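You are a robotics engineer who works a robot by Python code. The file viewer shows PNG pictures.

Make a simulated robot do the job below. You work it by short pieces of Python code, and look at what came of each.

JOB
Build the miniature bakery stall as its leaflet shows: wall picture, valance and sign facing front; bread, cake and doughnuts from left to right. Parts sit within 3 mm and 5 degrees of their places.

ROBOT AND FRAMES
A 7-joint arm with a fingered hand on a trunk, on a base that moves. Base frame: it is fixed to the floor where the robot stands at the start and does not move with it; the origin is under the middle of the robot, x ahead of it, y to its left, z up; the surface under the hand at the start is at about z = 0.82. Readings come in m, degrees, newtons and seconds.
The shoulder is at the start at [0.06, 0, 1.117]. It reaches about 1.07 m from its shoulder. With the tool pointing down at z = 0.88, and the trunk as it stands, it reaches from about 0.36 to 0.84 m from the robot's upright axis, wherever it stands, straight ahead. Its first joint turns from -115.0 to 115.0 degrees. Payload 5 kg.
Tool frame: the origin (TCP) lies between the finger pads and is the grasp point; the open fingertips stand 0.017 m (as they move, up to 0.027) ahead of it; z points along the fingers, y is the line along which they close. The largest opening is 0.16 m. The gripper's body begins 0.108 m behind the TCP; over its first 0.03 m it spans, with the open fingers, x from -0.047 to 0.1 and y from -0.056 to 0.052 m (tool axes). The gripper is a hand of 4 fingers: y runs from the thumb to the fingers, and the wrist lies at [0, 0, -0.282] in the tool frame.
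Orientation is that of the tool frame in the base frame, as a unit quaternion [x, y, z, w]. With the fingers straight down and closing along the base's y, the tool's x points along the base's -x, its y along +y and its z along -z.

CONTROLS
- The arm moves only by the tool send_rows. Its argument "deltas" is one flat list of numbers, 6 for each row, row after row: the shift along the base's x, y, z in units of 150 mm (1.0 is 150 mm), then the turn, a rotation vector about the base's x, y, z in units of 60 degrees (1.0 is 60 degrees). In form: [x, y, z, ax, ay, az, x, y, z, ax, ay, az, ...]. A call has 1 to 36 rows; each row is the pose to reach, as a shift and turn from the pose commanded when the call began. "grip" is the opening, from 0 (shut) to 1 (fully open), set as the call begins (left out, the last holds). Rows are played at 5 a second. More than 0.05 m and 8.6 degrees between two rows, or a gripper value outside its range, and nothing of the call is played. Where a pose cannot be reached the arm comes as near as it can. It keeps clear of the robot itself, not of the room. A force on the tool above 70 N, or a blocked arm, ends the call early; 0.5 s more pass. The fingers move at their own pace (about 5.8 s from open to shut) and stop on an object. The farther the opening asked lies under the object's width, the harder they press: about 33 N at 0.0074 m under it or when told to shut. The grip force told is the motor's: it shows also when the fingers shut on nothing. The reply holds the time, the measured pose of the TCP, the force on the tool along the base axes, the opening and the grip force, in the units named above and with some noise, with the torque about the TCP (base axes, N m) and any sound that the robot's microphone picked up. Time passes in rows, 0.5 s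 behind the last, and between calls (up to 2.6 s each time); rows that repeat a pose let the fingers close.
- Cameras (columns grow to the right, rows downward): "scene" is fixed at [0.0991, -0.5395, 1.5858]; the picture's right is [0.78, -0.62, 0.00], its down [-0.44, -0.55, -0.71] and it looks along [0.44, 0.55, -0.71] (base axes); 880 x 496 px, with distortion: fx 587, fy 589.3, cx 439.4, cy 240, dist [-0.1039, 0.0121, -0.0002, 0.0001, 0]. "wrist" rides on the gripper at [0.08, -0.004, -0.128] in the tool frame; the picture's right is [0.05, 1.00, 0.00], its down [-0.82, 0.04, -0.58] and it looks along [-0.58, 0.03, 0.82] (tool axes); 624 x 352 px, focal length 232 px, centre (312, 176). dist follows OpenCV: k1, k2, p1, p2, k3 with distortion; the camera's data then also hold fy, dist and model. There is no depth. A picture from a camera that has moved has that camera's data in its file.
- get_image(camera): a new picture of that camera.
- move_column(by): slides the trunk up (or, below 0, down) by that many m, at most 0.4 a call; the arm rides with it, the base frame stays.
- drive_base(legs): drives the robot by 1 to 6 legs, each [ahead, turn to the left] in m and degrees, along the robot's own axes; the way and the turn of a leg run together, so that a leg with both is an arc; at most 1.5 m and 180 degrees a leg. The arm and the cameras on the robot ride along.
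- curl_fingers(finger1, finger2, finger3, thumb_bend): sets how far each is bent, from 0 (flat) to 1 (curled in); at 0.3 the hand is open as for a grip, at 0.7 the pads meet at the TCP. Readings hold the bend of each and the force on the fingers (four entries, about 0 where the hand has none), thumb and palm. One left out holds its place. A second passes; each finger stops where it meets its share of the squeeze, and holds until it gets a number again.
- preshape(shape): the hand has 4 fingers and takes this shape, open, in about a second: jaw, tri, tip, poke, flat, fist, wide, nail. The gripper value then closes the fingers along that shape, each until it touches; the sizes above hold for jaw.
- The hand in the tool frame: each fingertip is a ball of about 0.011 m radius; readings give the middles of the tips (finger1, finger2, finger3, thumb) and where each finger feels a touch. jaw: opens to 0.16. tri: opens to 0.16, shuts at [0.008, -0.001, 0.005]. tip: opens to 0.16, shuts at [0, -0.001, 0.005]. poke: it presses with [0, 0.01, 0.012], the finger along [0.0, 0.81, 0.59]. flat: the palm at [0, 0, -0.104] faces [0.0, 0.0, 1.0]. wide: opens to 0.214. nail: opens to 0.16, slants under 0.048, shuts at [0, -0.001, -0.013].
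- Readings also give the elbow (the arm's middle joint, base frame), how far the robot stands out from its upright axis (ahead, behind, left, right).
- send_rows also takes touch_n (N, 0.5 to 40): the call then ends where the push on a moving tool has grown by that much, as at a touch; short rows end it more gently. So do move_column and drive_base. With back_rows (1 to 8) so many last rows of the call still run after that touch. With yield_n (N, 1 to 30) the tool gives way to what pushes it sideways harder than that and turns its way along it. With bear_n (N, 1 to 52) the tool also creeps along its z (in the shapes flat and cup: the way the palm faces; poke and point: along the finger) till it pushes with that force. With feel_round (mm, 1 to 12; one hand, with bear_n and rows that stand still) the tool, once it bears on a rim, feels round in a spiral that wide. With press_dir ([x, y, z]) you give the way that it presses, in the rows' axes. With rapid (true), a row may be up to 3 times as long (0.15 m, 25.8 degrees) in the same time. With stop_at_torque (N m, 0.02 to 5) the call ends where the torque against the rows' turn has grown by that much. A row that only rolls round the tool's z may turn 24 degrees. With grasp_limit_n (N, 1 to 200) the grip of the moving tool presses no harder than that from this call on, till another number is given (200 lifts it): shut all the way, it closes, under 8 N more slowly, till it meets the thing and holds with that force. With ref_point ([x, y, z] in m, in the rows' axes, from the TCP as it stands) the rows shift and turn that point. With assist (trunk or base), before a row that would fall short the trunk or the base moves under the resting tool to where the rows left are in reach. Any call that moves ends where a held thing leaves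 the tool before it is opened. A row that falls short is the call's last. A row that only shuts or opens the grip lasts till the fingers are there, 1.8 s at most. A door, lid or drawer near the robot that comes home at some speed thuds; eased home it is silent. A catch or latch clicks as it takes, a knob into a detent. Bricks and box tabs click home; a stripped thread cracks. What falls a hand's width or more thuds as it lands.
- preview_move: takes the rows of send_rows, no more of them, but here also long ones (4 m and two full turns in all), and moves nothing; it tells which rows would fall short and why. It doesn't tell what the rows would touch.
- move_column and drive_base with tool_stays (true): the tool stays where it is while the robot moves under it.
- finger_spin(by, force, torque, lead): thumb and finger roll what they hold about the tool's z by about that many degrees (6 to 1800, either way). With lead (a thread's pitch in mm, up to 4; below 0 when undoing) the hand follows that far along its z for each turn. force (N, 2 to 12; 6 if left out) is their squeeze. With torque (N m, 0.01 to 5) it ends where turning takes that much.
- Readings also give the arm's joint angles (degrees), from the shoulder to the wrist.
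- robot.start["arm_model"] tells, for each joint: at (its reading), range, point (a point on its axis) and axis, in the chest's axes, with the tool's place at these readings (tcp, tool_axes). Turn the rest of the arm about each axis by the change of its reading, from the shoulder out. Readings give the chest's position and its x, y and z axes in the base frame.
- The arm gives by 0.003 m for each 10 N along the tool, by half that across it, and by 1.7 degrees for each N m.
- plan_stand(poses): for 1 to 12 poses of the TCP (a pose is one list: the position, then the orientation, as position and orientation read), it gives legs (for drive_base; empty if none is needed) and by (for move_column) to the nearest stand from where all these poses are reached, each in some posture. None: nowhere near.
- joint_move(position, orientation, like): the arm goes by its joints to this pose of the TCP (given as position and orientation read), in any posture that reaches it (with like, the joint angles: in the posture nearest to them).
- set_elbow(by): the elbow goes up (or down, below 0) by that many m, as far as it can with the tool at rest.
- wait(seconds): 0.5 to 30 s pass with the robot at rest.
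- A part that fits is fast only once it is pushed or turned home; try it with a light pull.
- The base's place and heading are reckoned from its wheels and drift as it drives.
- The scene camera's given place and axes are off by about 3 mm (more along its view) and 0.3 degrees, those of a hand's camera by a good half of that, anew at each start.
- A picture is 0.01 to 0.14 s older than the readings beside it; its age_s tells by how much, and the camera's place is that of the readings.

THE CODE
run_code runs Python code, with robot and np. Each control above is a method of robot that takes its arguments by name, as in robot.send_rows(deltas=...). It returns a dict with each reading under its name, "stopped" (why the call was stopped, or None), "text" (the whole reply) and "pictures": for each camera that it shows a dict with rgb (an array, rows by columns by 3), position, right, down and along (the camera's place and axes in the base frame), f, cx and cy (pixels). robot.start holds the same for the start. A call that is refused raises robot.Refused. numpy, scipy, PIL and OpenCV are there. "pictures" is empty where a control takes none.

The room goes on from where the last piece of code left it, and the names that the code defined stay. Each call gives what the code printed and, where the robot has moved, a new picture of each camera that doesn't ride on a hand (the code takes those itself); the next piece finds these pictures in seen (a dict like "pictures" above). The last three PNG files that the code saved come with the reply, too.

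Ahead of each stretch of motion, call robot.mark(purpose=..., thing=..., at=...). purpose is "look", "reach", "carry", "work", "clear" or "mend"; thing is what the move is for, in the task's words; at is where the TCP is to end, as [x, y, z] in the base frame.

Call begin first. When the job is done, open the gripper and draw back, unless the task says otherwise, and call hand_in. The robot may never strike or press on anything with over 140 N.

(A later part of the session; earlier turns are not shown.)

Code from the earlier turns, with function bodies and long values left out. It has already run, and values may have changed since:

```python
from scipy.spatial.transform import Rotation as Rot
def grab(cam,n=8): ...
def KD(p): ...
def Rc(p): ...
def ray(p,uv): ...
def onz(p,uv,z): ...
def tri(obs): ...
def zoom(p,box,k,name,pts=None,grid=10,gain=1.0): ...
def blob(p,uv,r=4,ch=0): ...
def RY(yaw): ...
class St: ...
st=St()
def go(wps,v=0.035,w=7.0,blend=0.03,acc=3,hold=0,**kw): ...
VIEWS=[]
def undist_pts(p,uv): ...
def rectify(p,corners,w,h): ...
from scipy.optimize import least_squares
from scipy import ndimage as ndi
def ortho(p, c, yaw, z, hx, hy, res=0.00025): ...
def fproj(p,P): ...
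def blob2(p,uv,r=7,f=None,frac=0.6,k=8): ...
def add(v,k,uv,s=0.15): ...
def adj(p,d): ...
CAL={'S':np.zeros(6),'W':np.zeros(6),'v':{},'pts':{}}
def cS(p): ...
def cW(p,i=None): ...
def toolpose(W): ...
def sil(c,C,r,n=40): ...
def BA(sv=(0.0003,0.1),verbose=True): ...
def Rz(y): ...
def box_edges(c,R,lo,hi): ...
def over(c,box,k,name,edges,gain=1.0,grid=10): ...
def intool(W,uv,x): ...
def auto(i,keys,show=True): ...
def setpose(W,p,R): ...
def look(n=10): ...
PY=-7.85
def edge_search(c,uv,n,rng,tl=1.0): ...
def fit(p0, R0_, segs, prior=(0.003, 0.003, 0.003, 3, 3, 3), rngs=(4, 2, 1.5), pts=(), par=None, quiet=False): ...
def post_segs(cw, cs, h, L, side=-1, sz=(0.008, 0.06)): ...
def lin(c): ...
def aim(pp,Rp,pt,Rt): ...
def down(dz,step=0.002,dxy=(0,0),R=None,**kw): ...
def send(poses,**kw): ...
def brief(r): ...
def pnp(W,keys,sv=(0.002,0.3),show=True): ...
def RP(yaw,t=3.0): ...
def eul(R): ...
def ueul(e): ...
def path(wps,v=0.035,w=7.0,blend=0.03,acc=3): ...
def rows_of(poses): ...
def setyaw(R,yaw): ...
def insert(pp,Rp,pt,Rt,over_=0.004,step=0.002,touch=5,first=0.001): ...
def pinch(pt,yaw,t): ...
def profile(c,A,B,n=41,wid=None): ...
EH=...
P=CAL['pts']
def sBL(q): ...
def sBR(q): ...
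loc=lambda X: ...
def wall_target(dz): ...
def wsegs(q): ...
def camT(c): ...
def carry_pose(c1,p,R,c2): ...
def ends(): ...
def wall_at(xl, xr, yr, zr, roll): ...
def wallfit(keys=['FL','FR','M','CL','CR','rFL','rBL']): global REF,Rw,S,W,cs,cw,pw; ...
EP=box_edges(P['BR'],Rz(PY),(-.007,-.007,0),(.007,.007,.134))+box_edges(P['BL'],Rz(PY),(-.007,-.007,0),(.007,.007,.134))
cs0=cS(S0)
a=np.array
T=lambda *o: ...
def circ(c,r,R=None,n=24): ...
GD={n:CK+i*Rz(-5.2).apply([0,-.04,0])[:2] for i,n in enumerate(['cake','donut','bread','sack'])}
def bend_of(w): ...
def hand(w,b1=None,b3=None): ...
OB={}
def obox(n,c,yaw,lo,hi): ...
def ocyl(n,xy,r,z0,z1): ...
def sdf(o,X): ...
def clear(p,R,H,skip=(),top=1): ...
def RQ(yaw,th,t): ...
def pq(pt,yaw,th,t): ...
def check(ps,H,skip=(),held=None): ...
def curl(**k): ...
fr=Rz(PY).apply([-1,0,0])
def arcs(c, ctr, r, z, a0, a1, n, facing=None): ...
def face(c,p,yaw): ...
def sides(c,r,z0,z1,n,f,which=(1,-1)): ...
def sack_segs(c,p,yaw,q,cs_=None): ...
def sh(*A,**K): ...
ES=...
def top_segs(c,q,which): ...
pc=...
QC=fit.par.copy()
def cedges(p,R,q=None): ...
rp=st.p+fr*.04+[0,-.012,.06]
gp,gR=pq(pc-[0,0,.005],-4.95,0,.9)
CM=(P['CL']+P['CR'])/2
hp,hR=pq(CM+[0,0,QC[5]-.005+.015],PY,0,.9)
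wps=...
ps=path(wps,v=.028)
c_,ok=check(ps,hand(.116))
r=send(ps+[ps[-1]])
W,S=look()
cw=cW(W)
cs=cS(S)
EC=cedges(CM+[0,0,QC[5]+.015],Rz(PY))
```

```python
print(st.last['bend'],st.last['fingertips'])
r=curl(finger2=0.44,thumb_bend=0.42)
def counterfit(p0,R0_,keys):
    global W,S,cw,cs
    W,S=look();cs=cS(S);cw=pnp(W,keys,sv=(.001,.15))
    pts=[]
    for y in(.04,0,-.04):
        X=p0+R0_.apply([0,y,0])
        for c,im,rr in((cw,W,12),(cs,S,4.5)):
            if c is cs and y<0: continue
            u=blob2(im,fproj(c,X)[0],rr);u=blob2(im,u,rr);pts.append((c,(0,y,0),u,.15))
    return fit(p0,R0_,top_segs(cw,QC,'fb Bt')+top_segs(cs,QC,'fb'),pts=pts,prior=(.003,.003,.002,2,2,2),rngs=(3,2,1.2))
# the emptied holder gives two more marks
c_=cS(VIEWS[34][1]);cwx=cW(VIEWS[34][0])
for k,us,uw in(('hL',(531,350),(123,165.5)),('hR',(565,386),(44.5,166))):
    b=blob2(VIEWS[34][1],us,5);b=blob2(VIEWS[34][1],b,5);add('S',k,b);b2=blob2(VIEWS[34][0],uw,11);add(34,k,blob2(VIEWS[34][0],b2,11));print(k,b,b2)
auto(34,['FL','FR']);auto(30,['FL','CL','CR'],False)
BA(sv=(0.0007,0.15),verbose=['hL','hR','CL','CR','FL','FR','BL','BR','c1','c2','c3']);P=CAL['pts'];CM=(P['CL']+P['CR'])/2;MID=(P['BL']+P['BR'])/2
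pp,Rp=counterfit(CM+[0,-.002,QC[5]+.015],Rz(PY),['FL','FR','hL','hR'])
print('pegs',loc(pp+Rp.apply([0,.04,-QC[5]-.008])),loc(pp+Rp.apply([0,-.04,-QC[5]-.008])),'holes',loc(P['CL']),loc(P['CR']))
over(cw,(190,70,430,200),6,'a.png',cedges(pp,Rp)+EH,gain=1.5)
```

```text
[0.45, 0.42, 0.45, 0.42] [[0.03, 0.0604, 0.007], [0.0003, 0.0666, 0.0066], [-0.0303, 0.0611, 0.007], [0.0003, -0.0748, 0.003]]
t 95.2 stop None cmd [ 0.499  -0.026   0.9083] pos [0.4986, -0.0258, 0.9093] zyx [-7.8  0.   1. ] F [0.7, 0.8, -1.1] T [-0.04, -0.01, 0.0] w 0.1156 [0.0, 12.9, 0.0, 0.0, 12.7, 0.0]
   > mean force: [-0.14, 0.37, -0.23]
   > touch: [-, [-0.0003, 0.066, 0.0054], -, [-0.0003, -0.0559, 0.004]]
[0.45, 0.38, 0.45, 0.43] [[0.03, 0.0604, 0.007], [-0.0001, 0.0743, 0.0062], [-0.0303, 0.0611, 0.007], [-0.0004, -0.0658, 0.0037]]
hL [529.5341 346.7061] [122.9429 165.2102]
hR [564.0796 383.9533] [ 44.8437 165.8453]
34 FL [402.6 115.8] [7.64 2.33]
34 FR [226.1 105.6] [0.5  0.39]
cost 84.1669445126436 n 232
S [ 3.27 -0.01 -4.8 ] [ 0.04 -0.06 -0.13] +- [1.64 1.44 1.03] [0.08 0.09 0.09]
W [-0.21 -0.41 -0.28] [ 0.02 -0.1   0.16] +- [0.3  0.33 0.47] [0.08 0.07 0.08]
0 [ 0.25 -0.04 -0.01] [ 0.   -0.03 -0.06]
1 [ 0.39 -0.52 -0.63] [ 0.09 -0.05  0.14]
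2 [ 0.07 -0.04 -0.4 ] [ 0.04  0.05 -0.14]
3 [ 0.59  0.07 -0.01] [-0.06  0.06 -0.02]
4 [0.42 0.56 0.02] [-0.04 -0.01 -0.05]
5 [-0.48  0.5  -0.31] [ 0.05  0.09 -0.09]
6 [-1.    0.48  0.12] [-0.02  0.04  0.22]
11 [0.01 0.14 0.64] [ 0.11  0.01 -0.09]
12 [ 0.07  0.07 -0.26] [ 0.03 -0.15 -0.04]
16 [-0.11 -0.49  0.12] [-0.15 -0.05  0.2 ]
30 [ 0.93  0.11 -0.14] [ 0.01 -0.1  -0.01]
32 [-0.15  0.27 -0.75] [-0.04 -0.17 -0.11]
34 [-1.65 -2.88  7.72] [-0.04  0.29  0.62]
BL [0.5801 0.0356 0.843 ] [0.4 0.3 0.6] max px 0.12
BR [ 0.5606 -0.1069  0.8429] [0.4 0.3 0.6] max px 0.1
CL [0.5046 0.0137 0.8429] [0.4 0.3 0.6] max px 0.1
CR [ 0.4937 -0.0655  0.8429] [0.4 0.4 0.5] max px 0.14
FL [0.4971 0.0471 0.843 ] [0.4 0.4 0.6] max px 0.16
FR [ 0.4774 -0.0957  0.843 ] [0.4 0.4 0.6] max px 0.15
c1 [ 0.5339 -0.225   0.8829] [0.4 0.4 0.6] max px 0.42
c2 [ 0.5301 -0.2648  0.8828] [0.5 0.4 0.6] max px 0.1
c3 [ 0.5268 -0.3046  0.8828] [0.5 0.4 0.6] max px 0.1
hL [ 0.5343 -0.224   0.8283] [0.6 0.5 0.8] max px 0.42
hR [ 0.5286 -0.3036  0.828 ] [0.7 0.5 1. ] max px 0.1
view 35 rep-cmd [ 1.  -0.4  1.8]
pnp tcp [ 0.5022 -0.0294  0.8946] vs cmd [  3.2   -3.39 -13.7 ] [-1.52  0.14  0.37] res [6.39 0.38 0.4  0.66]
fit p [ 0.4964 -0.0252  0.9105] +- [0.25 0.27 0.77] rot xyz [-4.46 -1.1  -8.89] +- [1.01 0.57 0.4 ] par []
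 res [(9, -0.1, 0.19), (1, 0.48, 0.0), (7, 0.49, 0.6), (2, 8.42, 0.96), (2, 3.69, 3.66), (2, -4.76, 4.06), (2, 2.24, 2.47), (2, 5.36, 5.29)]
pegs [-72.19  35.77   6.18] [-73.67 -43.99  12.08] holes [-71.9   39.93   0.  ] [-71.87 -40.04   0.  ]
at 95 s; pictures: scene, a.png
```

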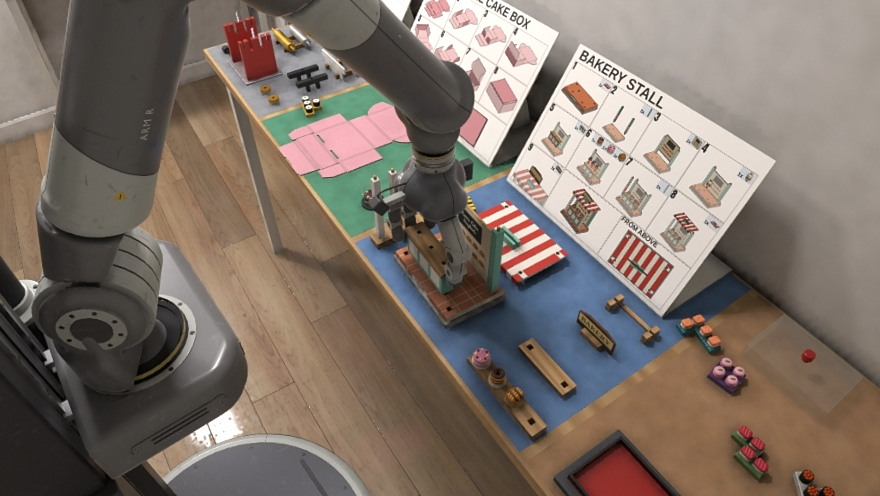

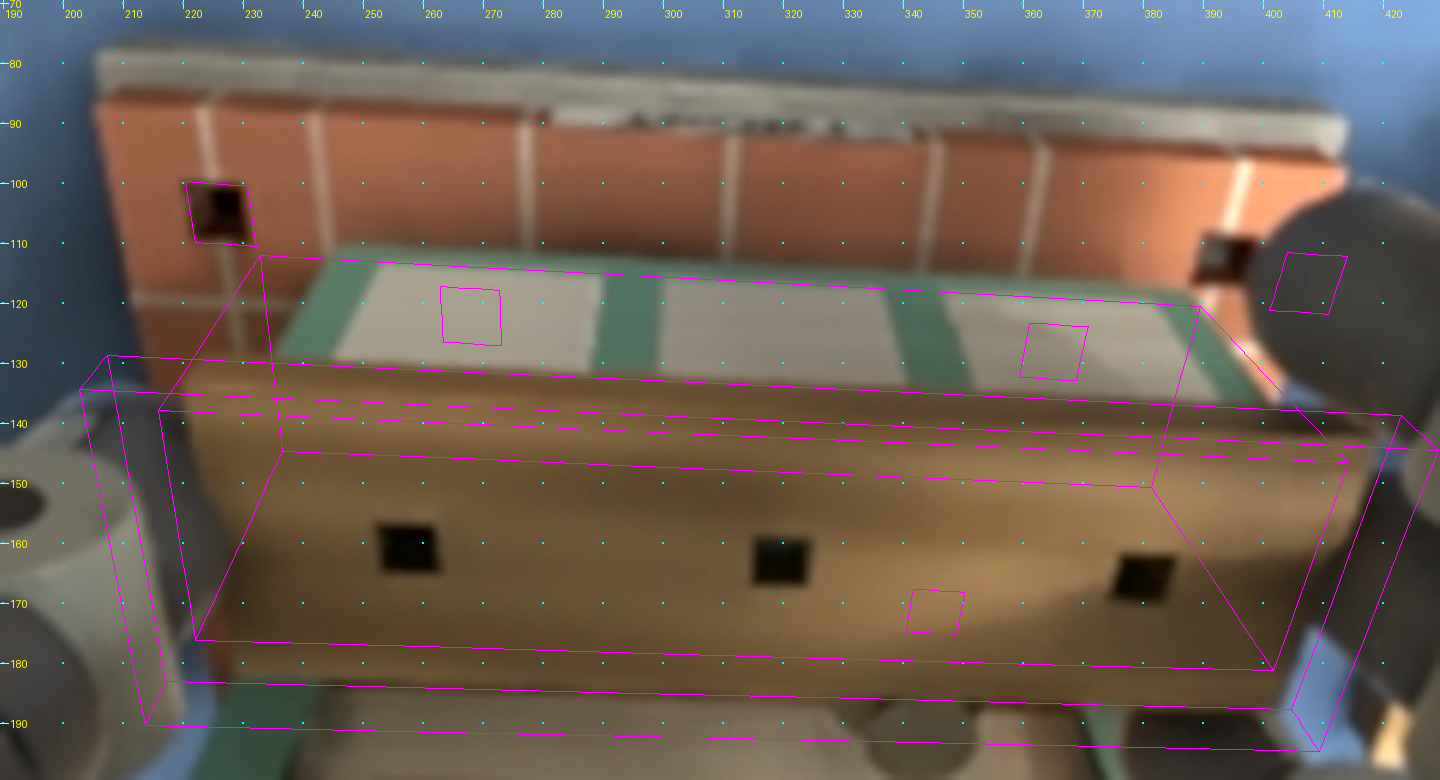

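```python
add(34,'FL',(393.7,113.2),.3)
BA(sv=(0.0007,0.15),verbose=['hL','hR','CL','CR','FL','FR','BL','BR']);P=CAL['pts'];CM=(P['CL']+P['CR'])/2;MID=(P['BL']+P['BR'])/2
def counterfit(p0,R0_):
    pts=[]
    for y in(.04,0,-.04):
        X=p0+R0_.apply([0,y,0])
        for c,im,rr in((cw,W,12),(cs,S,4.5)):
            if c is cs and y<0: continue
            u=blob2(im,fproj(c,X)[0],rr);u=blob2(im,u,rr);pts.append((c,(0,y,0),u,.15))
    return fit(p0,R0_,top_segs(cw,QC,'fb Bt')+top_segs(cs,QC,'fb'),pts=pts,prior=(.003,.003,.002,2,2,2),rngs=(3,2,1.2))
W,S=look();cw=cW(W,34);cs=cS(S)
print('FR',blob2(W,(226,105.5),11),fproj(cw,P['FR']))
pp,Rp=counterfit(CM+[.0005,.005,QC[5]+.015],Rz(PY))
print('pegs',loc(pp+Rp.apply([0,.04,-QC[5]-.008])),loc(pp+Rp.apply([0,-.04,-QC[5]-.008])),'holes',loc(P['CL']),loc(P['CR']))
print('holder holes vs counter holes',(P['hL']+P['hR'])/2-P['c2'])
EH=[]
for k in('FL','FR','CL','CR'):EH+=box_edges(P[k],Rz(PY),(-.004,-.004,0),(.004,.004,0))
over(cw,(190,70,430,200),6,'a.png',cedges(pp,Rp)+EH,gain=1.5);over(cs,(390,200,500,325),7,'c.png',cedges(pp,Rp)+EH)
```

```text
cost 48.23448589299578 n 232
S [ 3.22  0.34 -4.98] [ 0.04 -0.07 -0.09] +- [1.63 1.43 1.03] [0.08 0.09 0.09]
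W [-0.29 -0.46 -0.33] [ 0.03 -0.14  0.15] +- [0.3  0.33 0.47] [0.08 0.07 0.08]
0 [ 0.16 -0.07  0.08] [ 0.    0.02 -0.01]
1 [ 0.32 -0.66 -0.35] [ 0.09 -0.01  0.18]
2 [-0.02 -0.22 -0.14] [ 0.04  0.07 -0.11]
3 [ 0.48 -0.02  0.1 ] [-0.06  0.06 -0.  ]
4 [0.32 0.42 0.13] [-0.03 -0.02 -0.04]
5 [-0.56  0.35 -0.03] [ 0.04  0.11 -0.06]
6 [-1.21  0.38  0.31] [-0.02  0.03  0.23]
11 [-0.2  -0.04  0.82] [ 0.11 -0.   -0.07]
12 [ 0.15 -0.09 -0.04] [-0.01 -0.15 -0.03]
16 [-0.18 -0.57  0.38] [-0.15 -0.05  0.21]
30 [ 0.76 -0.21  0.12] [-0.01 -0.09  0.02]
32 [-0.29  0.2  -0.4 ] [-0.04 -0.13 -0.07]
34 [ 0.14  0.22 -1.59] [ 0.04  0.02 -0.02]
BL [0.5802 0.0355 0.8425] [0.4 0.3 0.6] max px 0.12
BR [ 0.5607 -0.1071  0.8425] [0.4 0.3 0.5] max px 0.1
CL [0.5046 0.0135 0.8425] [0.4 0.3 0.5] max px 0.1
CR [ 0.4937 -0.0657  0.8425] [0.4 0.3 0.5] max px 0.13
FL [0.4971 0.0469 0.8425] [0.4 0.4 0.5] max px 0.37
FR [ 0.4775 -0.0959  0.8425] [0.4 0.4 0.5] max px 0.14
hL [ 0.5333 -0.2254  0.831 ] [0.5 0.4 0.7] max px 0.08
hR [ 0.5265 -0.3051  0.8313] [0.6 0.5 0.8] max px 0.03
view 36 rep-cmd [ 1.  -0.4  1.8]
FR [225.9288 105.1702] [[226.0755 105.4452]]
fit p [ 0.4997 -0.0211  0.9098] +- [0.19 0.09 0.26] rot xyz [-0.11 -0.59 -8.15] +- [0.48 0.2  0.28] par []
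 res [(10, -0.02, 0.14), (7, -0.2, 0.69), (12, 0.17, 0.51), (2, -0.35, 0.05), (2, 0.02, 0.64), (2, 0.59, 0.49), (2, -0.07, 0.21), (2, -0.05, 0.21)]
pegs [-71.22  44.91   8.62] [-71.64 -35.09   8.66] holes [-71.96  39.9   -0.01] [-71.9  -40.1    0.01]
holder holes vs counter holes [-0.0004 -0.0002 -0.0513]
at 95 s; pictures: a.png, c.png
```

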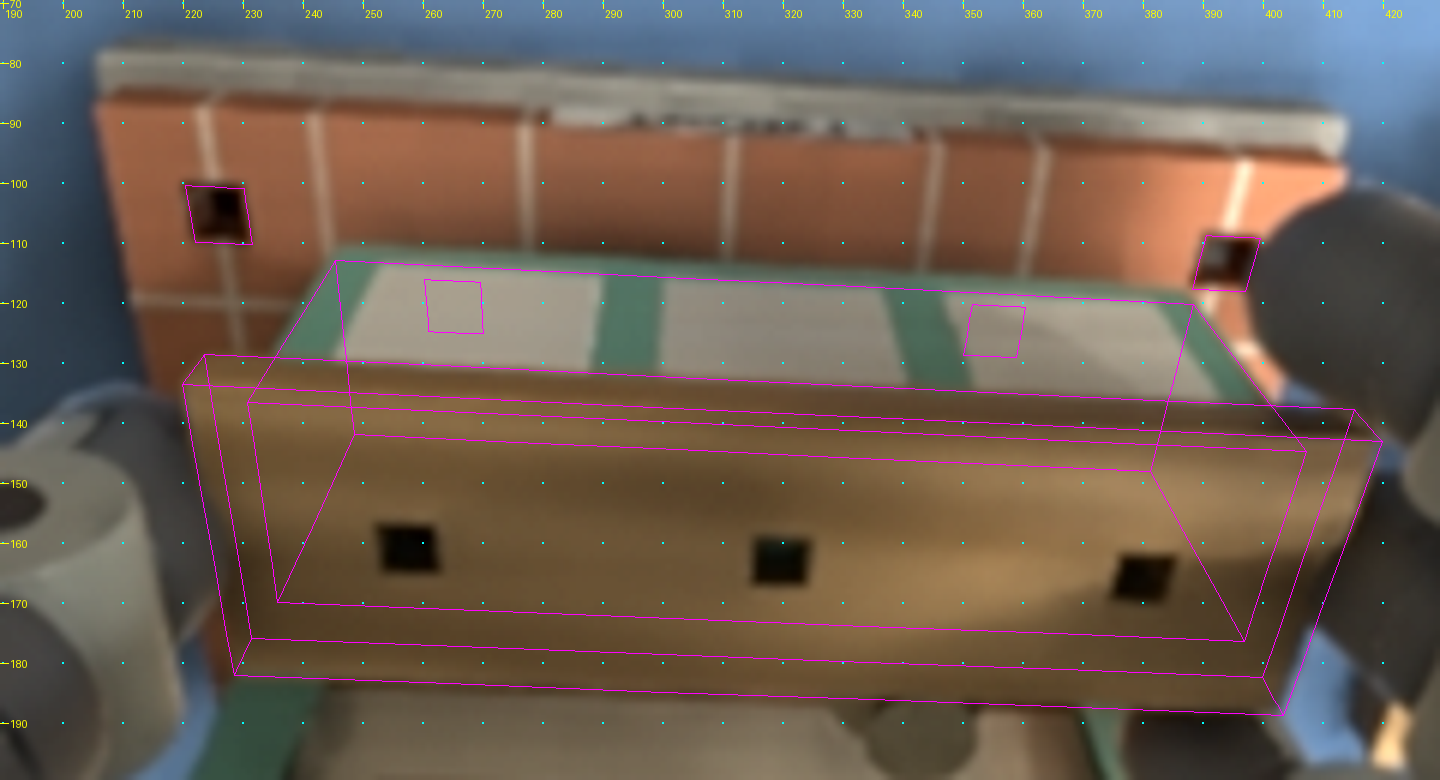

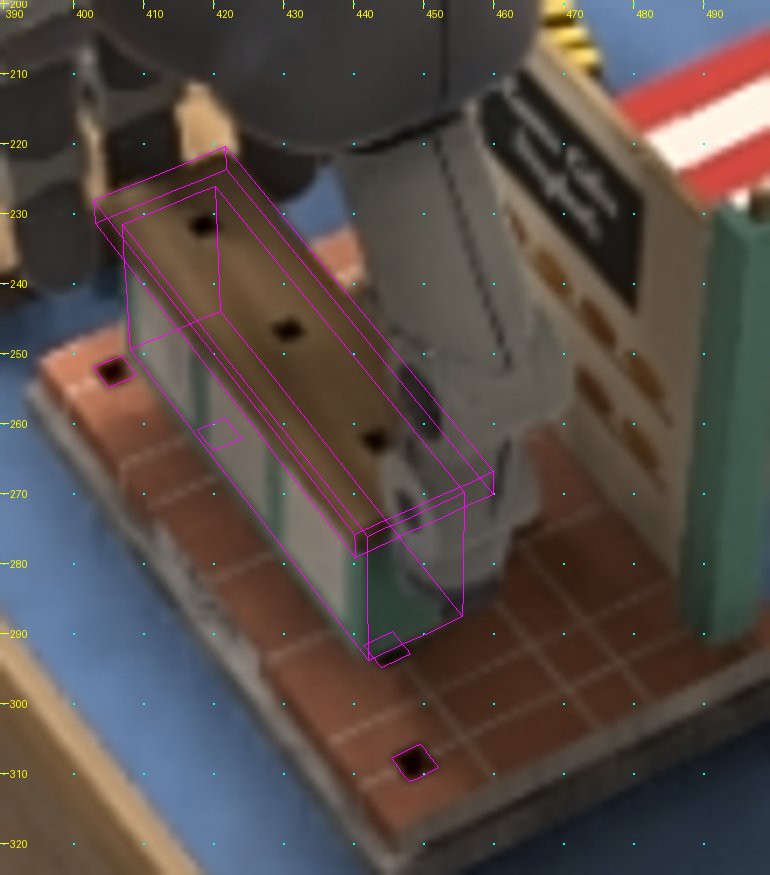

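```python
c32=cW(VIEWS[32][0],32);pc=(P['c1']+P['c2']+P['c3'])/3
def fsegs(c,q,outer=True):
    bx=.0128;o=[]
    for y0,y1 in((.048,.024),(.011,-.011),(-.024,-.048)):
        o.append((c,(-bx,y0,-q[0]),(-bx,y1,-q[0]),6))
    if outer:o.append((c,(-bx,.05,-q[1]),(-bx,-.05,-q[1]),12))
    return o
def vsegs(c,q): return [(c,(-.0128,s*y,-.043),(-.0128,s*y,-.022),4) for s in(1,-1) for y in q[2:5]]
def hpts(c,im,p0,R0_,ys,rr):
    o=[]
    for y in ys:
        u=blob2(im,fproj(c,p0+R0_.apply([0,y,0]))[0],rr);u=blob2(im,u,rr);o.append((c,(0,y,0),u,.15))
    return o
_=fit(pc,Rz(-5.05),lambda q:fsegs(c32,q)+vsegs(c32,q),pts=hpts(c32,c32,pc,Rz(-5.05),(.04,0,-.04),12),prior=(.0003,.0003,.0001,.01,.01,.3),par=[(.047,.002),(.0513,.002),(.0145,.002),(.0225,.002),(.051,.002)],rngs=(1.3,1.2,1.1))
QF=fit.par.copy()
_=fit(pc,Rz(-5.05),lambda q:fsegs(cs0,q,False),prior=(.0001,.0001,.0001,.01,.01,.01),par=[(.047,.002)],rngs=(1.3,1.2));QFs=fit.par.copy()
def counterfit(p0,R0_):
    p,R=fit(p0,R0_,fsegs(cw,QF)+vsegs(cw,QF)+fsegs(cs,QFs,False),pts=hpts(cw,W,p0,R0_,(.04,0,-.04),12)+hpts(cs,S,p0,R0_,(.04,0),4.5),prior=(.003,.003,.002,2,2,2),rngs=(1.3,1.2,1.1))
    print('pegs',loc(p+R.apply([0,.04,-.059])),loc(p+R.apply([0,-.04,-.059])),'holes',loc(P['CL']),loc(P['CR']));return p,R
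pp,Rp=counterfit(pp,Rz(-8)*Rot.from_euler('y',2,degrees=True))
over(cw,(190,70,430,200),6,'a.png',cedges(pp,Rp)+EH,gain=1.5);over(c32,(190,70,430,200),6,'b.png',cedges(pc,Rz(-5.05)),gain=1.5)
```

```text
fit p [ 0.5305 -0.2649  0.8825] +- [0.12 0.05 0.1 ] rot xyz [ 0.    0.   -5.23] +- [0.01 0.01 0.08] par [0.0486 0.0485 0.0143 0.0223 0.0509]
 res [(6, -0.02, 0.1), (6, -0.07, 0.1), (6, 0.07, 0.07), (11, 0.01, 0.1), (4, 0.02, 0.02), (4, 0.27, 0.17), (4, 0.03, 0.12), (4, 0.02, 0.15), (4, 0.23, 0.12), (4, 0.02, 0.03), (2, -0.22, 0.46), (2, 0.62, 0.21), (2, 0.15, 0.23)]
fit p [ 0.5304 -0.2651  0.8825] +- [0.1 0.1 0.1] rot xyz [ 0.   -0.   -5.05] +- [0.01 0.01 0.01] par [0.0476]
 res [(6, 0.11, 0.1), (6, -0.0, 0.04), (6, -0.11, 0.06)]
fit p [ 0.4997 -0.0211  0.91  ] +- [0.13 0.07 0.17] rot xyz [ 0.38  0.34 -8.04] +- [0.16 0.14 0.1 ] par []
 res [(6, -0.06, 0.12), (6, 0.06, 0.14), (6, 0.11, 0.16), (10, -0.01, 0.12), (4, 0.01, 0.09), (4, 0.1, 0.2), (4, 0.01, 0.22), (4, -0.0, 0.04), (4, 0.2, 0.08), (4, -0.13, 0.08), (6, 0.1, 0.32), (6, -0.05, 0.14), (6, -0.16, 0.18), (2, 0.01, 0.03), (2, 0.73, 0.63), (2, -0.05, 0.16), (2, -0.26, 0.55), (2, -0.2, 0.14)]
pegs [-72.39  45.27   8.79] [-72.65 -34.72   8.33] holes [-71.96  39.9   -0.01] [-71.9  -40.1    0.01]
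at 95 s; pictures: a.png, b.png
```

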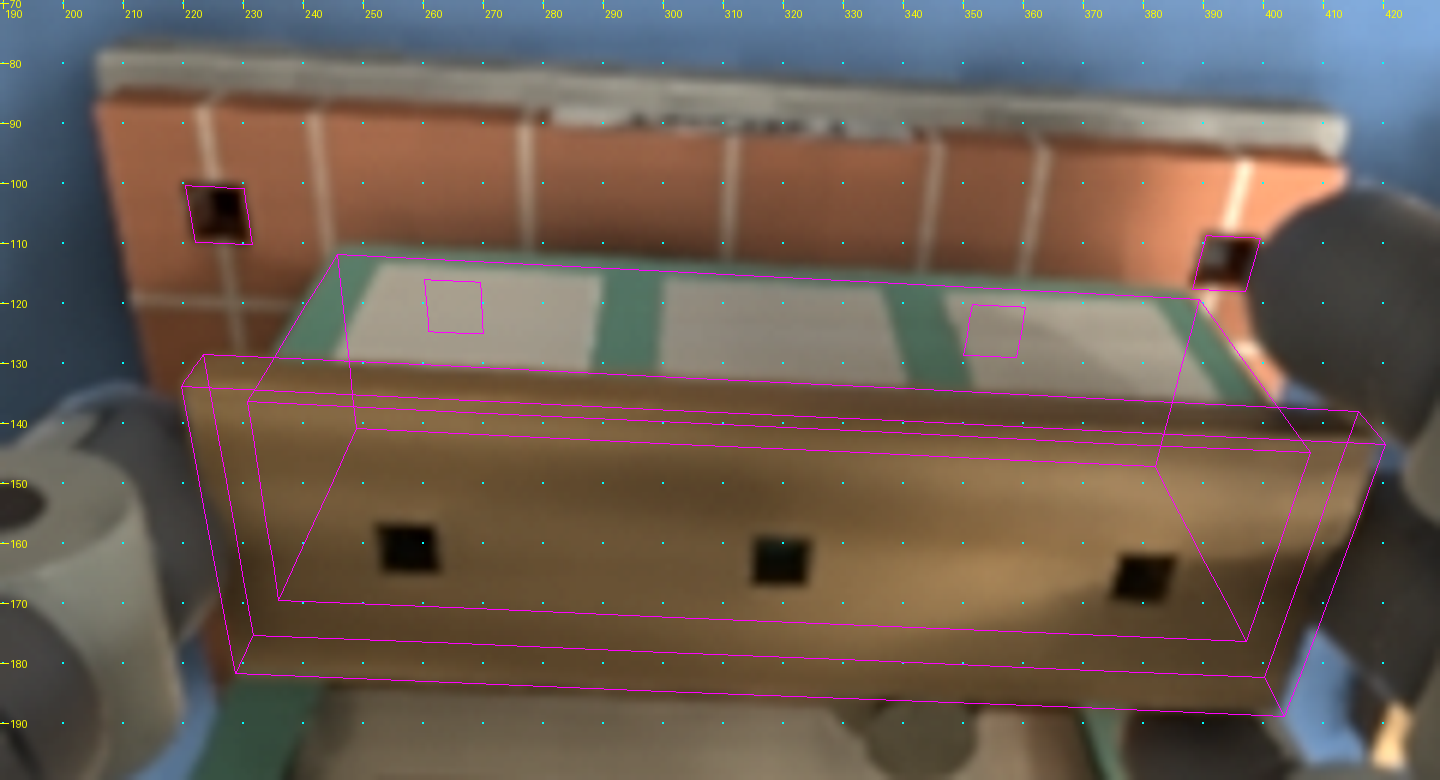

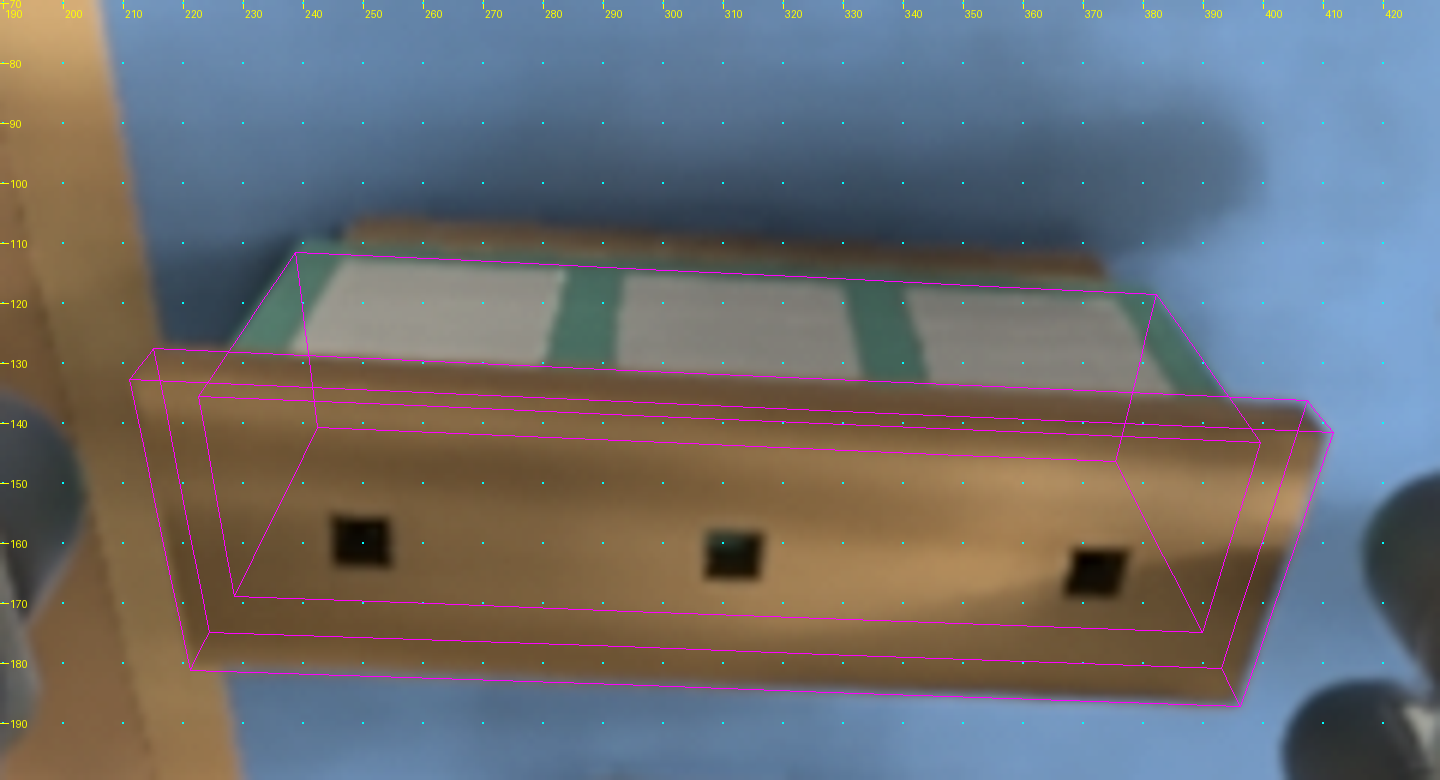

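```python
HC=0.0515
tp,tR=aim(pp,Rp,CM+[0,0,HC+.012],Rz(PY))
r=go([(tp,tR)],v=.008,acc=1);print(r['fingertips'])
W,S=look();cs=cS(S)
def pnp2(W,obs,sv=(.001,.12),base=None):
    c=cW(W) if base is None else base
    X=a([o[0] for o in obs]);U=a([o[1] for o in obs]);sg=a([o[2] for o in obs])[:,None]
    s=least_squares(lambda d:np.r_[((fproj(adj(c,d),X)-U)/sg).ravel(),d/np.r_[[sv[0]]*3,[np.radians(sv[1])]*3]],np.zeros(6),x_scale=1e-3,loss='soft_l1')
    c2=adj(c,s.x);print('pnp',np.round(s.x[:3]*1e3,2),np.round(np.degrees(s.x[3:]),2),'res',np.round(np.linalg.norm(fproj(c2,X)-U,axis=1),2));return c2
def track(cref,cnew,X,r=7):
    # match a patch round the point X (on a level plane) from a known view
    d=np.dot(X-cnew['position'],cnew['along'])/232;g=np.arange(-r,r+.1,.5)*d
    G=np.stack(np.meshgrid(g,g),-1).reshape(-1,2);Xs=X+np.c_[G,0*G[:,0]]
    Y=lambda c:c['f32']@a([.299,.587,.114],np.float32)
    u0=fproj(cref,Xs);t=ndi.map_coordinates(Y(cref),[u0[:,1],u0[:,0]],order=3,mode='nearest');t=(t-t.mean())/t.std()
    u1=fproj(cnew,Xs);I=ndi.spline_filter(Y(cnew))
    def f(s):
        v=ndi.map_coordinates(I,[u1[:,1]+s[1],u1[:,0]+s[0]],order=3,prefilter=False,mode='nearest');return (v-v.mean())/v.std()-t
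    s0=min([(i,j) for i in range(-3,4) for j in range(-3,4)],key=lambda s:(f(s)**2).sum())
    s=least_squares(f,a(s0,float)+.01);return (X,fproj(cnew,X)[0]+s.x,.15)
c34=cW(VIEWS[36][0],34);cn=cW(W,34)
LM=[P['FR'],P['hL'],P['hR']]+[MID+Rz(PY).apply([-.098,y,0]) for y in(-.057,-.0285,.0285,.043,.070)]
cw=pnp2(W,[track(c34,cn,X,6) for X in LM],base=cn)
pp,Rp=counterfit(*carry_pose(c34,pp,Rp,cw))
over(cw,(190,70,430,200),5,'a.png',cedges(pp,Rp)+EH,gain=1.5)
```

```text
t 96.1 stop None cmd [ 0.4985 -0.031   0.9043] pos [0.5, -0.0308, 0.9063] zyx [-7.8 -0.3  0.9] F [0.0, 0.0, -0.9] T [0.0, 0.01, -0.04] w 0.1151 [0.0, 12.8, 0.0, 0.0, 12.7, 0.0]
   > touch: [-, [-0.0002, 0.0667, 0.0041], -, [0.0007, -0.0561, 0.0048]]
[[0.03, 0.0604, 0.007], [-0.0001, 0.0743, 0.0062], [-0.0303, 0.0611, 0.007], [-0.0004, -0.0649, 0.004]]
view 37 rep-cmd [ 1.4 -0.7  2.2]
pnp [ 0.17  0.95 -0.45] [ 0.02  0.04 -0.22] res [0.11 0.05 0.03 0.04 0.09 0.15 0.25 0.08]
fit p [ 0.4997 -0.0255  0.9071] +- [0.14 0.08 0.19] rot xyz [ 0.05 -0.07 -8.07] +- [0.17 0.14 0.11] par []
 res [(6, -0.08, 0.13), (6, 0.08, 0.15), (6, 0.11, 0.21), (10, -0.01, 0.16), (4, 0.08, 0.06), (4, -0.17, 0.1), (4, 0.02, 0.24), (4, 0.02, 0.16), (4, 0.16, 0.3), (4, -0.01, 0.08), (6, 0.0, 0.18), (6, -0.1, 0.22), (6, -0.21, 0.21), (2, -0.2, 0.13), (2, 0.7, 0.49), (2, 0.04, 0.07), (2, -0.04, 0.61), (2, -0.19, 0.21)]
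pegs [-71.25  40.58   5.66] [-71.55 -39.42   5.57] holes [-71.96  39.9   -0.01] [-71.9  -40.1    0.01]
at 96 s; pictures: scene, a.png
```

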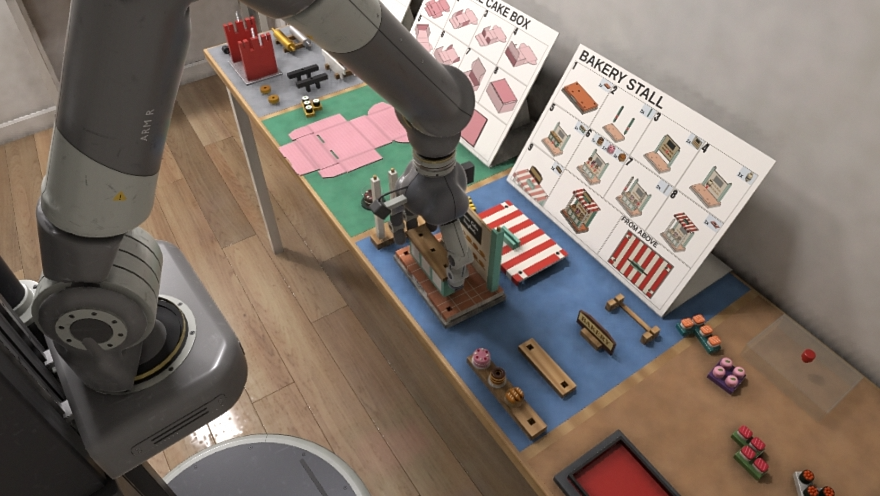

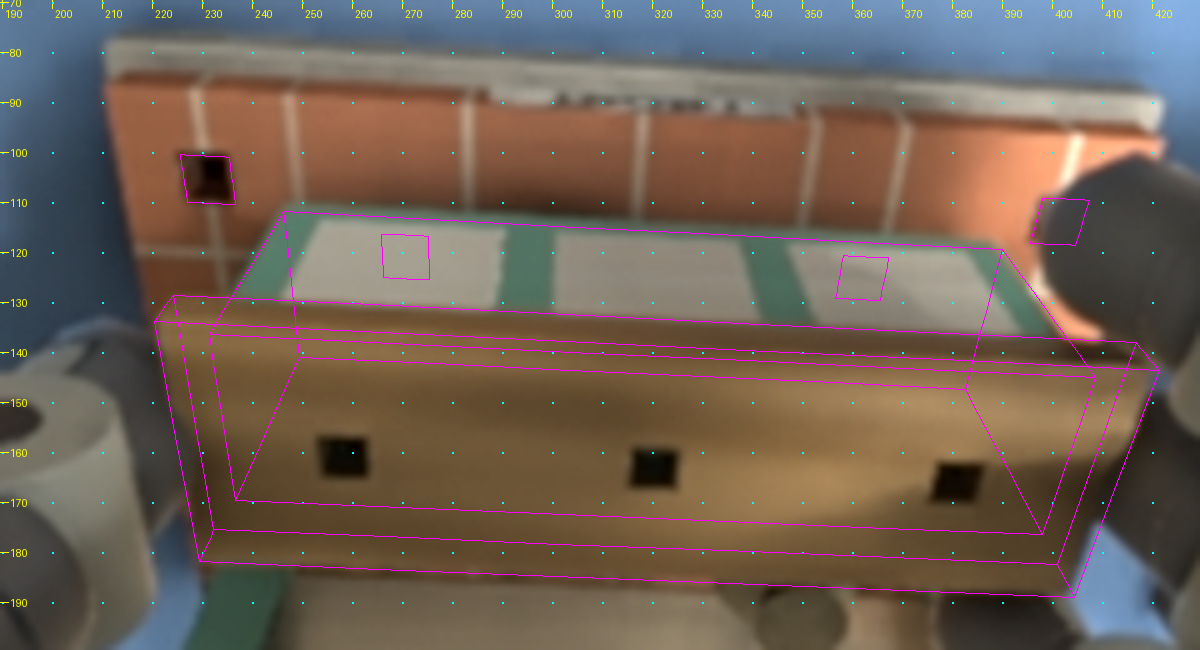

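```python
r,tp=insert(pp,Rp,CM+[.0001,0,HC],Rz(PY),touch=4,over_=.004)
c37=cw;W,S=look();cs=cS(S);cn=cW(W,34)
cw=pnp2(W,[track(c34,cn,X,6) for X in LM[:-1]],base=cn,sv=(.002,.15))
pp,Rp=counterfit(*carry_pose(c37,pp,Rp,cw))
over(cw,(190,70,430,200),5,'a.png',cedges(CM+[0,0,HC],Rz(PY)),gain=1.5);over(cs,(390,200,500,325),7,'c.png',cedges(CM+[0,0,HC],Rz(PY)))
```

```text
seat expected at [ 0.4981 -0.0315  0.8912] [-7.45 -0.33  0.5 ]
t 98.4 stop stopped in row 9: the force on the tool changed by as much as was aske cmd [ 0.4981 -0.0315  0.8929] pos [0.4978, -0.0313, 0.893] zyx [-7.3 -0.4  0.9] F [-0.3, -1.1, 0.7] T [0.06, -0.04, 0.02] w 0.1149 [0.0, 12.5, 0.0, 0.0, 12.9, 0.1]
   > touch: [-, [0.0001, 0.0669, 0.005], -, [0.0001, -0.0547, 0.0038]]
above seat by mm 1.6
view 38 rep-cmd [-0.7 -1.7 -0.1]
pnp [-0.98  0.02  0.16] [-0.05 -0.24 -0.06] res [0.28 0.18 0.13 0.07 0.13 0.16 0.16]
fit p [ 0.4987 -0.0261  0.8948] +- [0.12 0.08 0.17] rot xyz [ 0.44  0.13 -7.44] +- [0.18 0.13 0.11] par []
 res [(6, -0.07, 0.1), (6, 0.04, 0.17), (6, 0.08, 0.1), (10, -0.01, 0.13), (4, -0.1, 0.15), (4, 0.12, 0.15), (4, -0.08, 0.21), (4, 0.14, 0.09), (4, 0.15, 0.09), (4, -0.17, 0.08), (6, -0.05, 0.04), (6, -0.09, 0.18), (6, 0.06, 0.17), (2, -0.15, 0.0), (2, 0.58, 0.28), (2, -0.01, 0.04), (2, -0.02, 0.46), (2, -0.18, 0.01)]
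pegs [-72.86  40.21  -6.43] [-72.29 -39.79  -7.02] holes [-71.96  39.9   -0.01] [-71.9  -40.1    0.01]
at 98 s; pictures: scene, a.png, c.png
```

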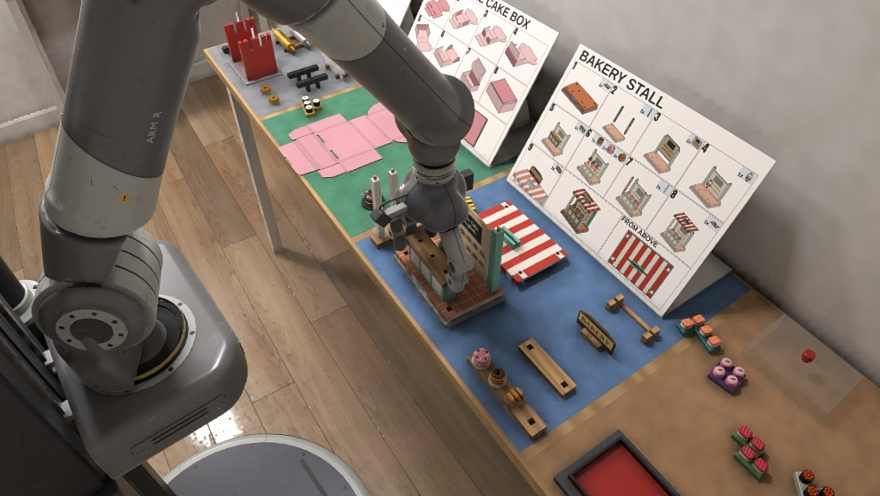

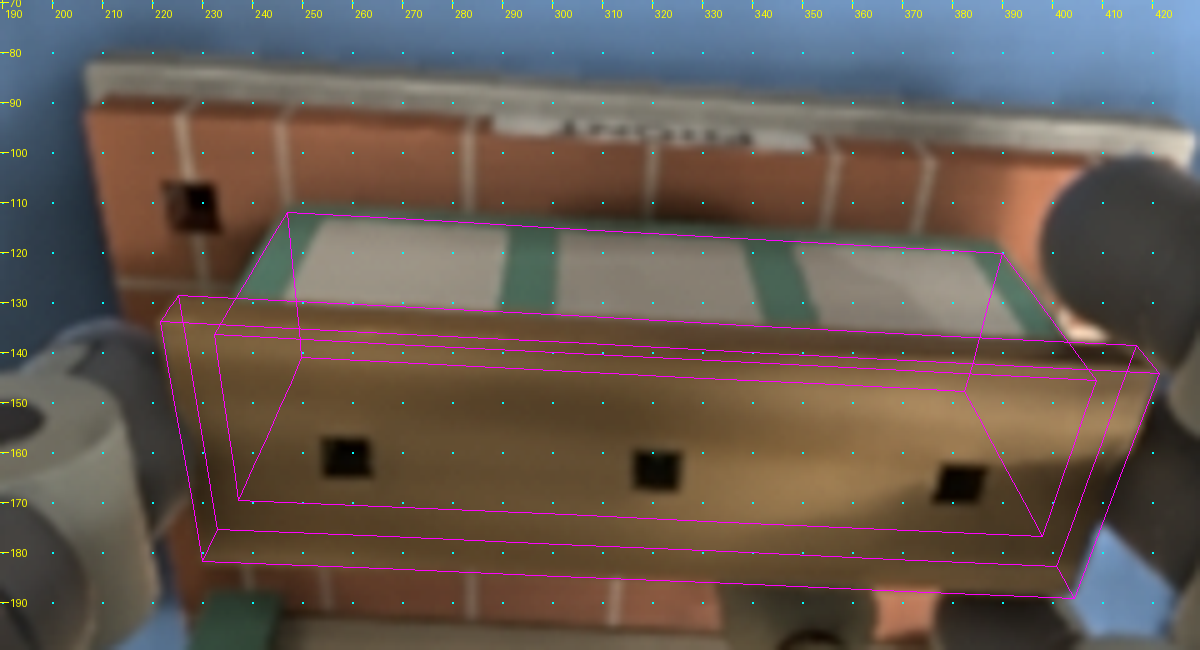

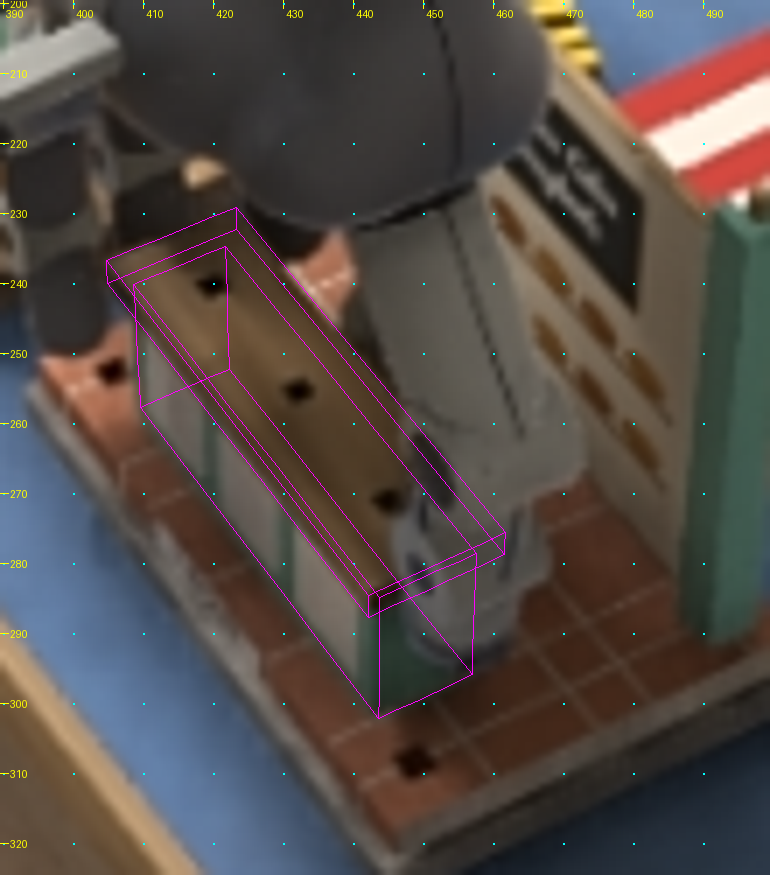

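```python
CT_=np.r_[CM[:2],.8946]
obox('counter',CT_,PY,(-.018,-.061,-.052),(.018,.061,0));obox('holder',(P['hL']+P['hR'])/2,-5,(-.015,-.055,-.01),(.015,.055,0))
PL={n:CT_+Rz(PY).apply([0,y,0]) for n,y in(('bread',.04),('cake',0),('donut',-.04))}
def ggeo(n,placed):
    z0=.8946 if placed else .832;ocyl(n,PL[n] if placed else GD[n],{'bread':.0135,'cake':.0125,'donut':.0115}[n],z0,z0+.022)
def search(n,Hs,hz=.0135,ts=(2.6,),top=4):
    res=[]
    for yaw in list(range(-140,-40,5))+list(range(40,145,5)):
        for th in range(-40,41,10):
          for t in ts:
            c1_=min(clear(*pq(np.r_[GD[n],.832+hz],yaw-5.2,th,t),H,(n,'tray'))[0] for H in Hs)
            c2_=min(clear(*pq(PL[n]+[0,0,hz+dz],yaw+PY,th,t),H,(n,'counter'))[0] for H in Hs for dz in(0,.015))
            res.append((min(c1_[0],c2_[0]),yaw,th,t,c1_,c2_))
    for sel in(lambda y:y<0,lambda y:y>0):
        for x in sorted([x for x in res if sel(x[1])],reverse=True)[:top]:print('  ',x)
for n in('bread','cake','donut'):
    print(n,'tip');search(n,[hand(.035,.03,.03),hand(.026,.3,.3)],top=3)
    print(n,'curl .57');search(n,[hand(.035,.57,.57)],ts=(2.6,8),top=2)
    ggeo(n,True)
for n in PL:ggeo(n,False)
```

```text
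bread tip
   (-6.0, -50, 20, 2.6, (-4.5, 'holder', 'f32'), (-6.0, 'wall', 'f30'))
   (-6.4, -55, 20, 2.6, (-4.5, 'holder', 'f32'), (-6.4, 'wall', 'f30'))
   (-7.5, -60, 10, 2.6, (0.7, 'holder', 'f32'), (-7.5, 'wall', 'f30'))
   (8.4, 55, -20, 2.6, (9.6, 'table', 'th2'), (8.4, 'sack', 'th2'))
   (8.4, 55, -30, 2.6, (9.6, 'table', 'th2'), (8.4, 'sack', 'th2'))
   (8.4, 55, -40, 2.6, (9.6, 'table', 'th2'), (8.4, 'sack', 'th2'))
bread curl .57
   (5.1, -130, 20, 8, (5.1, 'donut', 'th2'), (5.7, 'wall', 'f11'))
   (4.4, -125, 20, 8, (5.1, 'table', 'f32'), (4.4, 'wall', 'f11'))
   (4.1, 130, 10, 2.6, (4.1, 'donut', 'th2'), (5.0, 'BL', 'th0'))
   (4.0, 125, 20, 8, (5.1, 'table', 'f32'), (4.0, 'BL', 'th0'))
cake tip
   (-9.3, -45, 20, 2.6, (-2.4, 'donut', 'th2'), (-9.3, 'BL', 'f11'))
   (-9.7, -130, -10, 2.6, (0.7, 'holder', 'f12'), (-9.7, 'BR', 'f31'))
   (-10.1, -50, 10, 2.6, (0.4, 'BR', 'f12'), (-10.1, 'BL', 'f11'))
   (4.6, 120, 20, 2.6, (9.6, 'table', 'th2'), (4.6, 'wall', 'th0'))
   (4.6, 60, -20, 2.6, (6.1, 'donut', 'th2'), (4.6, 'wall', 'th0'))
   (3.8, 125, 10, 2.6, (9.6, 'table', 'th2'), (3.8, 'wall', 'th0'))
cake curl .57
   (2.6, -85, -20, 8, (5.1, 'table', 'f12'), (2.6, 'wall', 'f31'))
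   (2.6, -95, 20, 8, (5.1, 'table', 'f32'), (2.6, 'wall', 'f11'))
   (0.1, 120, 30, 8, (0.1, 'table', 'f32'), (0.7, 'BL', 'th0'))
   (0.1, 60, -30, 8, (0.1, 'table', 'f12'), (0.6, 'BR', 'th0'))
donut tip
   (-1.3, -140, 30, 2.6, (-1.3, 'table', 'f32'), (0.3, 'cake', 'th2'))
   (-1.5, -140, 20, 2.6, (3.7, 'table', 'f32'), (-1.5, 'BR', 'f11'))
   (-3.2, -135, 30, 2.6, (-1.3, 'table', 'f32'), (-3.2, 'BR', 'f12'))
   (9.6, 65, -40, 2.6, (9.6, 'table', 'th2'), (9.6, 'BR', 'th1'))
   (9.6, 60, -30, 2.6, (9.6, 'table', 'th2'), (9.7, 'BR', 'th1'))
   (9.6, 60, -40, 2.6, (9.6, 'table', 'th2'), (11.4, 'cake', 'f22'))
donut curl .57
   (2.6, -85, -20, 8, (5.1, 'table', 'f12'), (2.6, 'wall', 'f31'))
   (2.4, -130, 20, 8, (5.1, 'table', 'f32'), (2.4, 'BR', 'f11'))
   (3.9, 130, 10, 2.6, (6.9, 'table', 'f32'), (3.9, 'cake', 'th2'))
   (3.8, 125, 20, 8, (5.1, 'table', 'f32'), (3.8, 'wall', 'th0'))
at 98 s; pictures: none, as the robot has not moved
```

```python
def minc(n,yaw,th,t=2.6,hz=.0135):
    Hs=[hand(.035,.03,.03),hand(.026,.15,.15),hand(.026,.3,.3)]
    c1_=min(clear(*pq(np.r_[GD[n],.832+hz],yaw-5.2,th,t),H,(n,'tray','table'))[0] for H in Hs)
    tb=min(clear(*pq(np.r_[GD[n],.832+hz],yaw-5.2,th,t),H,[k for k in OB if k!='table'])[0] for H in Hs)
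    c2_=min(clear(*pq(PL[n]+[0,0,hz+dz],yaw+PY,th,t),H,(n,'counter'))[0] for H in Hs for dz in(0,.015))
    return c1_,tb,c2_
for n in('bread','cake','donut'):
    for yaw in(55,60,65):
        for th in(-20,-25,-30):print(n,yaw,th,minc(n,yaw,th))
    ggeo(n,True)
for n in PL:ggeo(n,False)
for n in('bread','cake'):
    g=pq(np.r_[GD[n],.8455],60-5.2,-25,2.6);pl=pq(PL[n]+[0,0,.0135],60+PY,-25,2.6)
    ps=path([(st.p+[0,0,.07],st.R),(g[0]+[0,0,.08],g[1]),g,(g[0]+[0,0,.1],g[1]),(pl[0]+[0,0,.04],pl[1]),pl],v=.045,w=8)
    print(n,len(ps),robot.preview_move(deltas=rows_of(ps))['text'][:400])
print(st.last['joint angles'])
```

```text
bread 55 -20 ((10.3, 'donut', 'f22'), (9.6, 'table', 'th2'), (8.4, 'sack', 'th2'))
bread 55 -25 ((10.3, 'donut', 'f22'), (9.6, 'table', 'th2'), (8.4, 'sack', 'th2'))
bread 55 -30 ((10.3, 'donut', 'f22'), (9.6, 'table', 'th2'), (8.4, 'sack', 'th2'))
bread 60 -20 ((12.4, 'donut', 'f22'), (9.6, 'table', 'th2'), (4.6, 'wall', 'th0'))
bread 60 -25 ((12.4, 'donut', 'f22'), (9.6, 'table', 'th2'), (6.7, 'wall', 'th0'))
bread 60 -30 ((12.4, 'donut', 'f22'), (9.6, 'table', 'th2'), (7.8, 'sack', 'th2'))
bread 65 -20 ((14.5, 'donut', 'f22'), (9.6, 'table', 'th2'), (0.5, 'wall', 'th0'))
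bread 65 -25 ((14.5, 'donut', 'f22'), (9.6, 'table', 'th2'), (2.4, 'wall', 'th0'))
bread 65 -30 ((14.5, 'donut', 'f22'), (9.6, 'table', 'th2'), (4.1, 'wall', 'th0'))
cake 55 -20 ((4.3, 'donut', 'th2'), (9.6, 'table', 'th2'), (7.2, 'BR', 'th0'))
cake 55 -25 ((3.0, 'donut', 'th2'), (9.6, 'table', 'th2'), (8.0, 'BR', 'th0'))
cake 55 -30 ((1.7, 'donut', 'th2'), (9.6, 'table', 'th2'), (8.3, 'bread', 'f22'))
cake 60 -20 ((7.0, 'donut', 'th2'), (9.6, 'table', 'th2'), (4.6, 'wall', 'th0'))
cake 60 -25 ((5.8, 'donut', 'th2'), (9.6, 'table', 'th2'), (5.4, 'BR', 'th0'))
cake 60 -30 ((4.5, 'donut', 'th2'), (9.6, 'table', 'th2'), (5.6, 'BR', 'th0'))
cake 65 -20 ((9.7, 'donut', 'th2'), (9.6, 'table', 'th2'), (0.5, 'wall', 'th0'))
cake 65 -25 ((8.6, 'donut', 'th2'), (9.6, 'table', 'th2'), (2.4, 'wall', 'th0'))
cake 65 -30 ((7.3, 'donut', 'th2'), (9.6, 'table', 'th2'), (3.4, 'BR', 'th0'))
donut 55 -20 ((29.2, 'holder', 'th2'), (9.6, 'table', 'th2'), (8.0, 'BR', 'th0'))
donut 55 -25 ((29.2, 'holder', 'th2'), (9.6, 'table', 'th2'), (9.3, 'cake', 'f22'))
donut 55 -30 ((29.2, 'holder', 'th2'), (9.6, 'table', 'th2'), (9.3, 'cake', 'f22'))
donut 60 -20 ((27.8, 'holder', 'th2'), (9.6, 'table', 'th2'), (2.2, 'BR', 'th0'))
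donut 60 -25 ((27.8, 'holder', 'th2'), (9.6, 'table', 'th2'), (6.0, 'BR', 'th0'))
donut 60 -30 ((27.8, 'holder', 'th2'), (9.6, 'table', 'th2'), (9.7, 'BR', 'th1'))
donut 65 -20 ((26.6, 'holder', 'th2'), (9.6, 'table', 'th2'), (-3.3, 'BR', 'th0'))
donut 65 -25 ((26.7, 'holder', 'th2'), (9.6, 'table', 'th2'), (0.1, 'BR', 'th0'))
donut 65 -30 ((26.7, 'holder', 'th2'), (9.6, 'table', 'th2'), (3.7, 'BR', 'th0'))
bread 23 every row is in reach
fingertips at the last pose, as now bent (base frame): [[0.439, 0.03, 0.897], [0.444, 0.059, 0.912], [0.473, 0.073, 0.922], [0.556, -0.025, 0.907]]
cake 20 every row is in reach
fingertips at the last pose, as now bent (base frame): [[0.434, -0.01, 0.897], [0.439, 0.019, 0.912], [0.467, 0.033, 0.922], [0.551, -0.065, 0.907]]
[25.4, 21.7, 23.3, 123.1, -23.8, 43.2, -87.5]
at 98 s; pictures: scene
```

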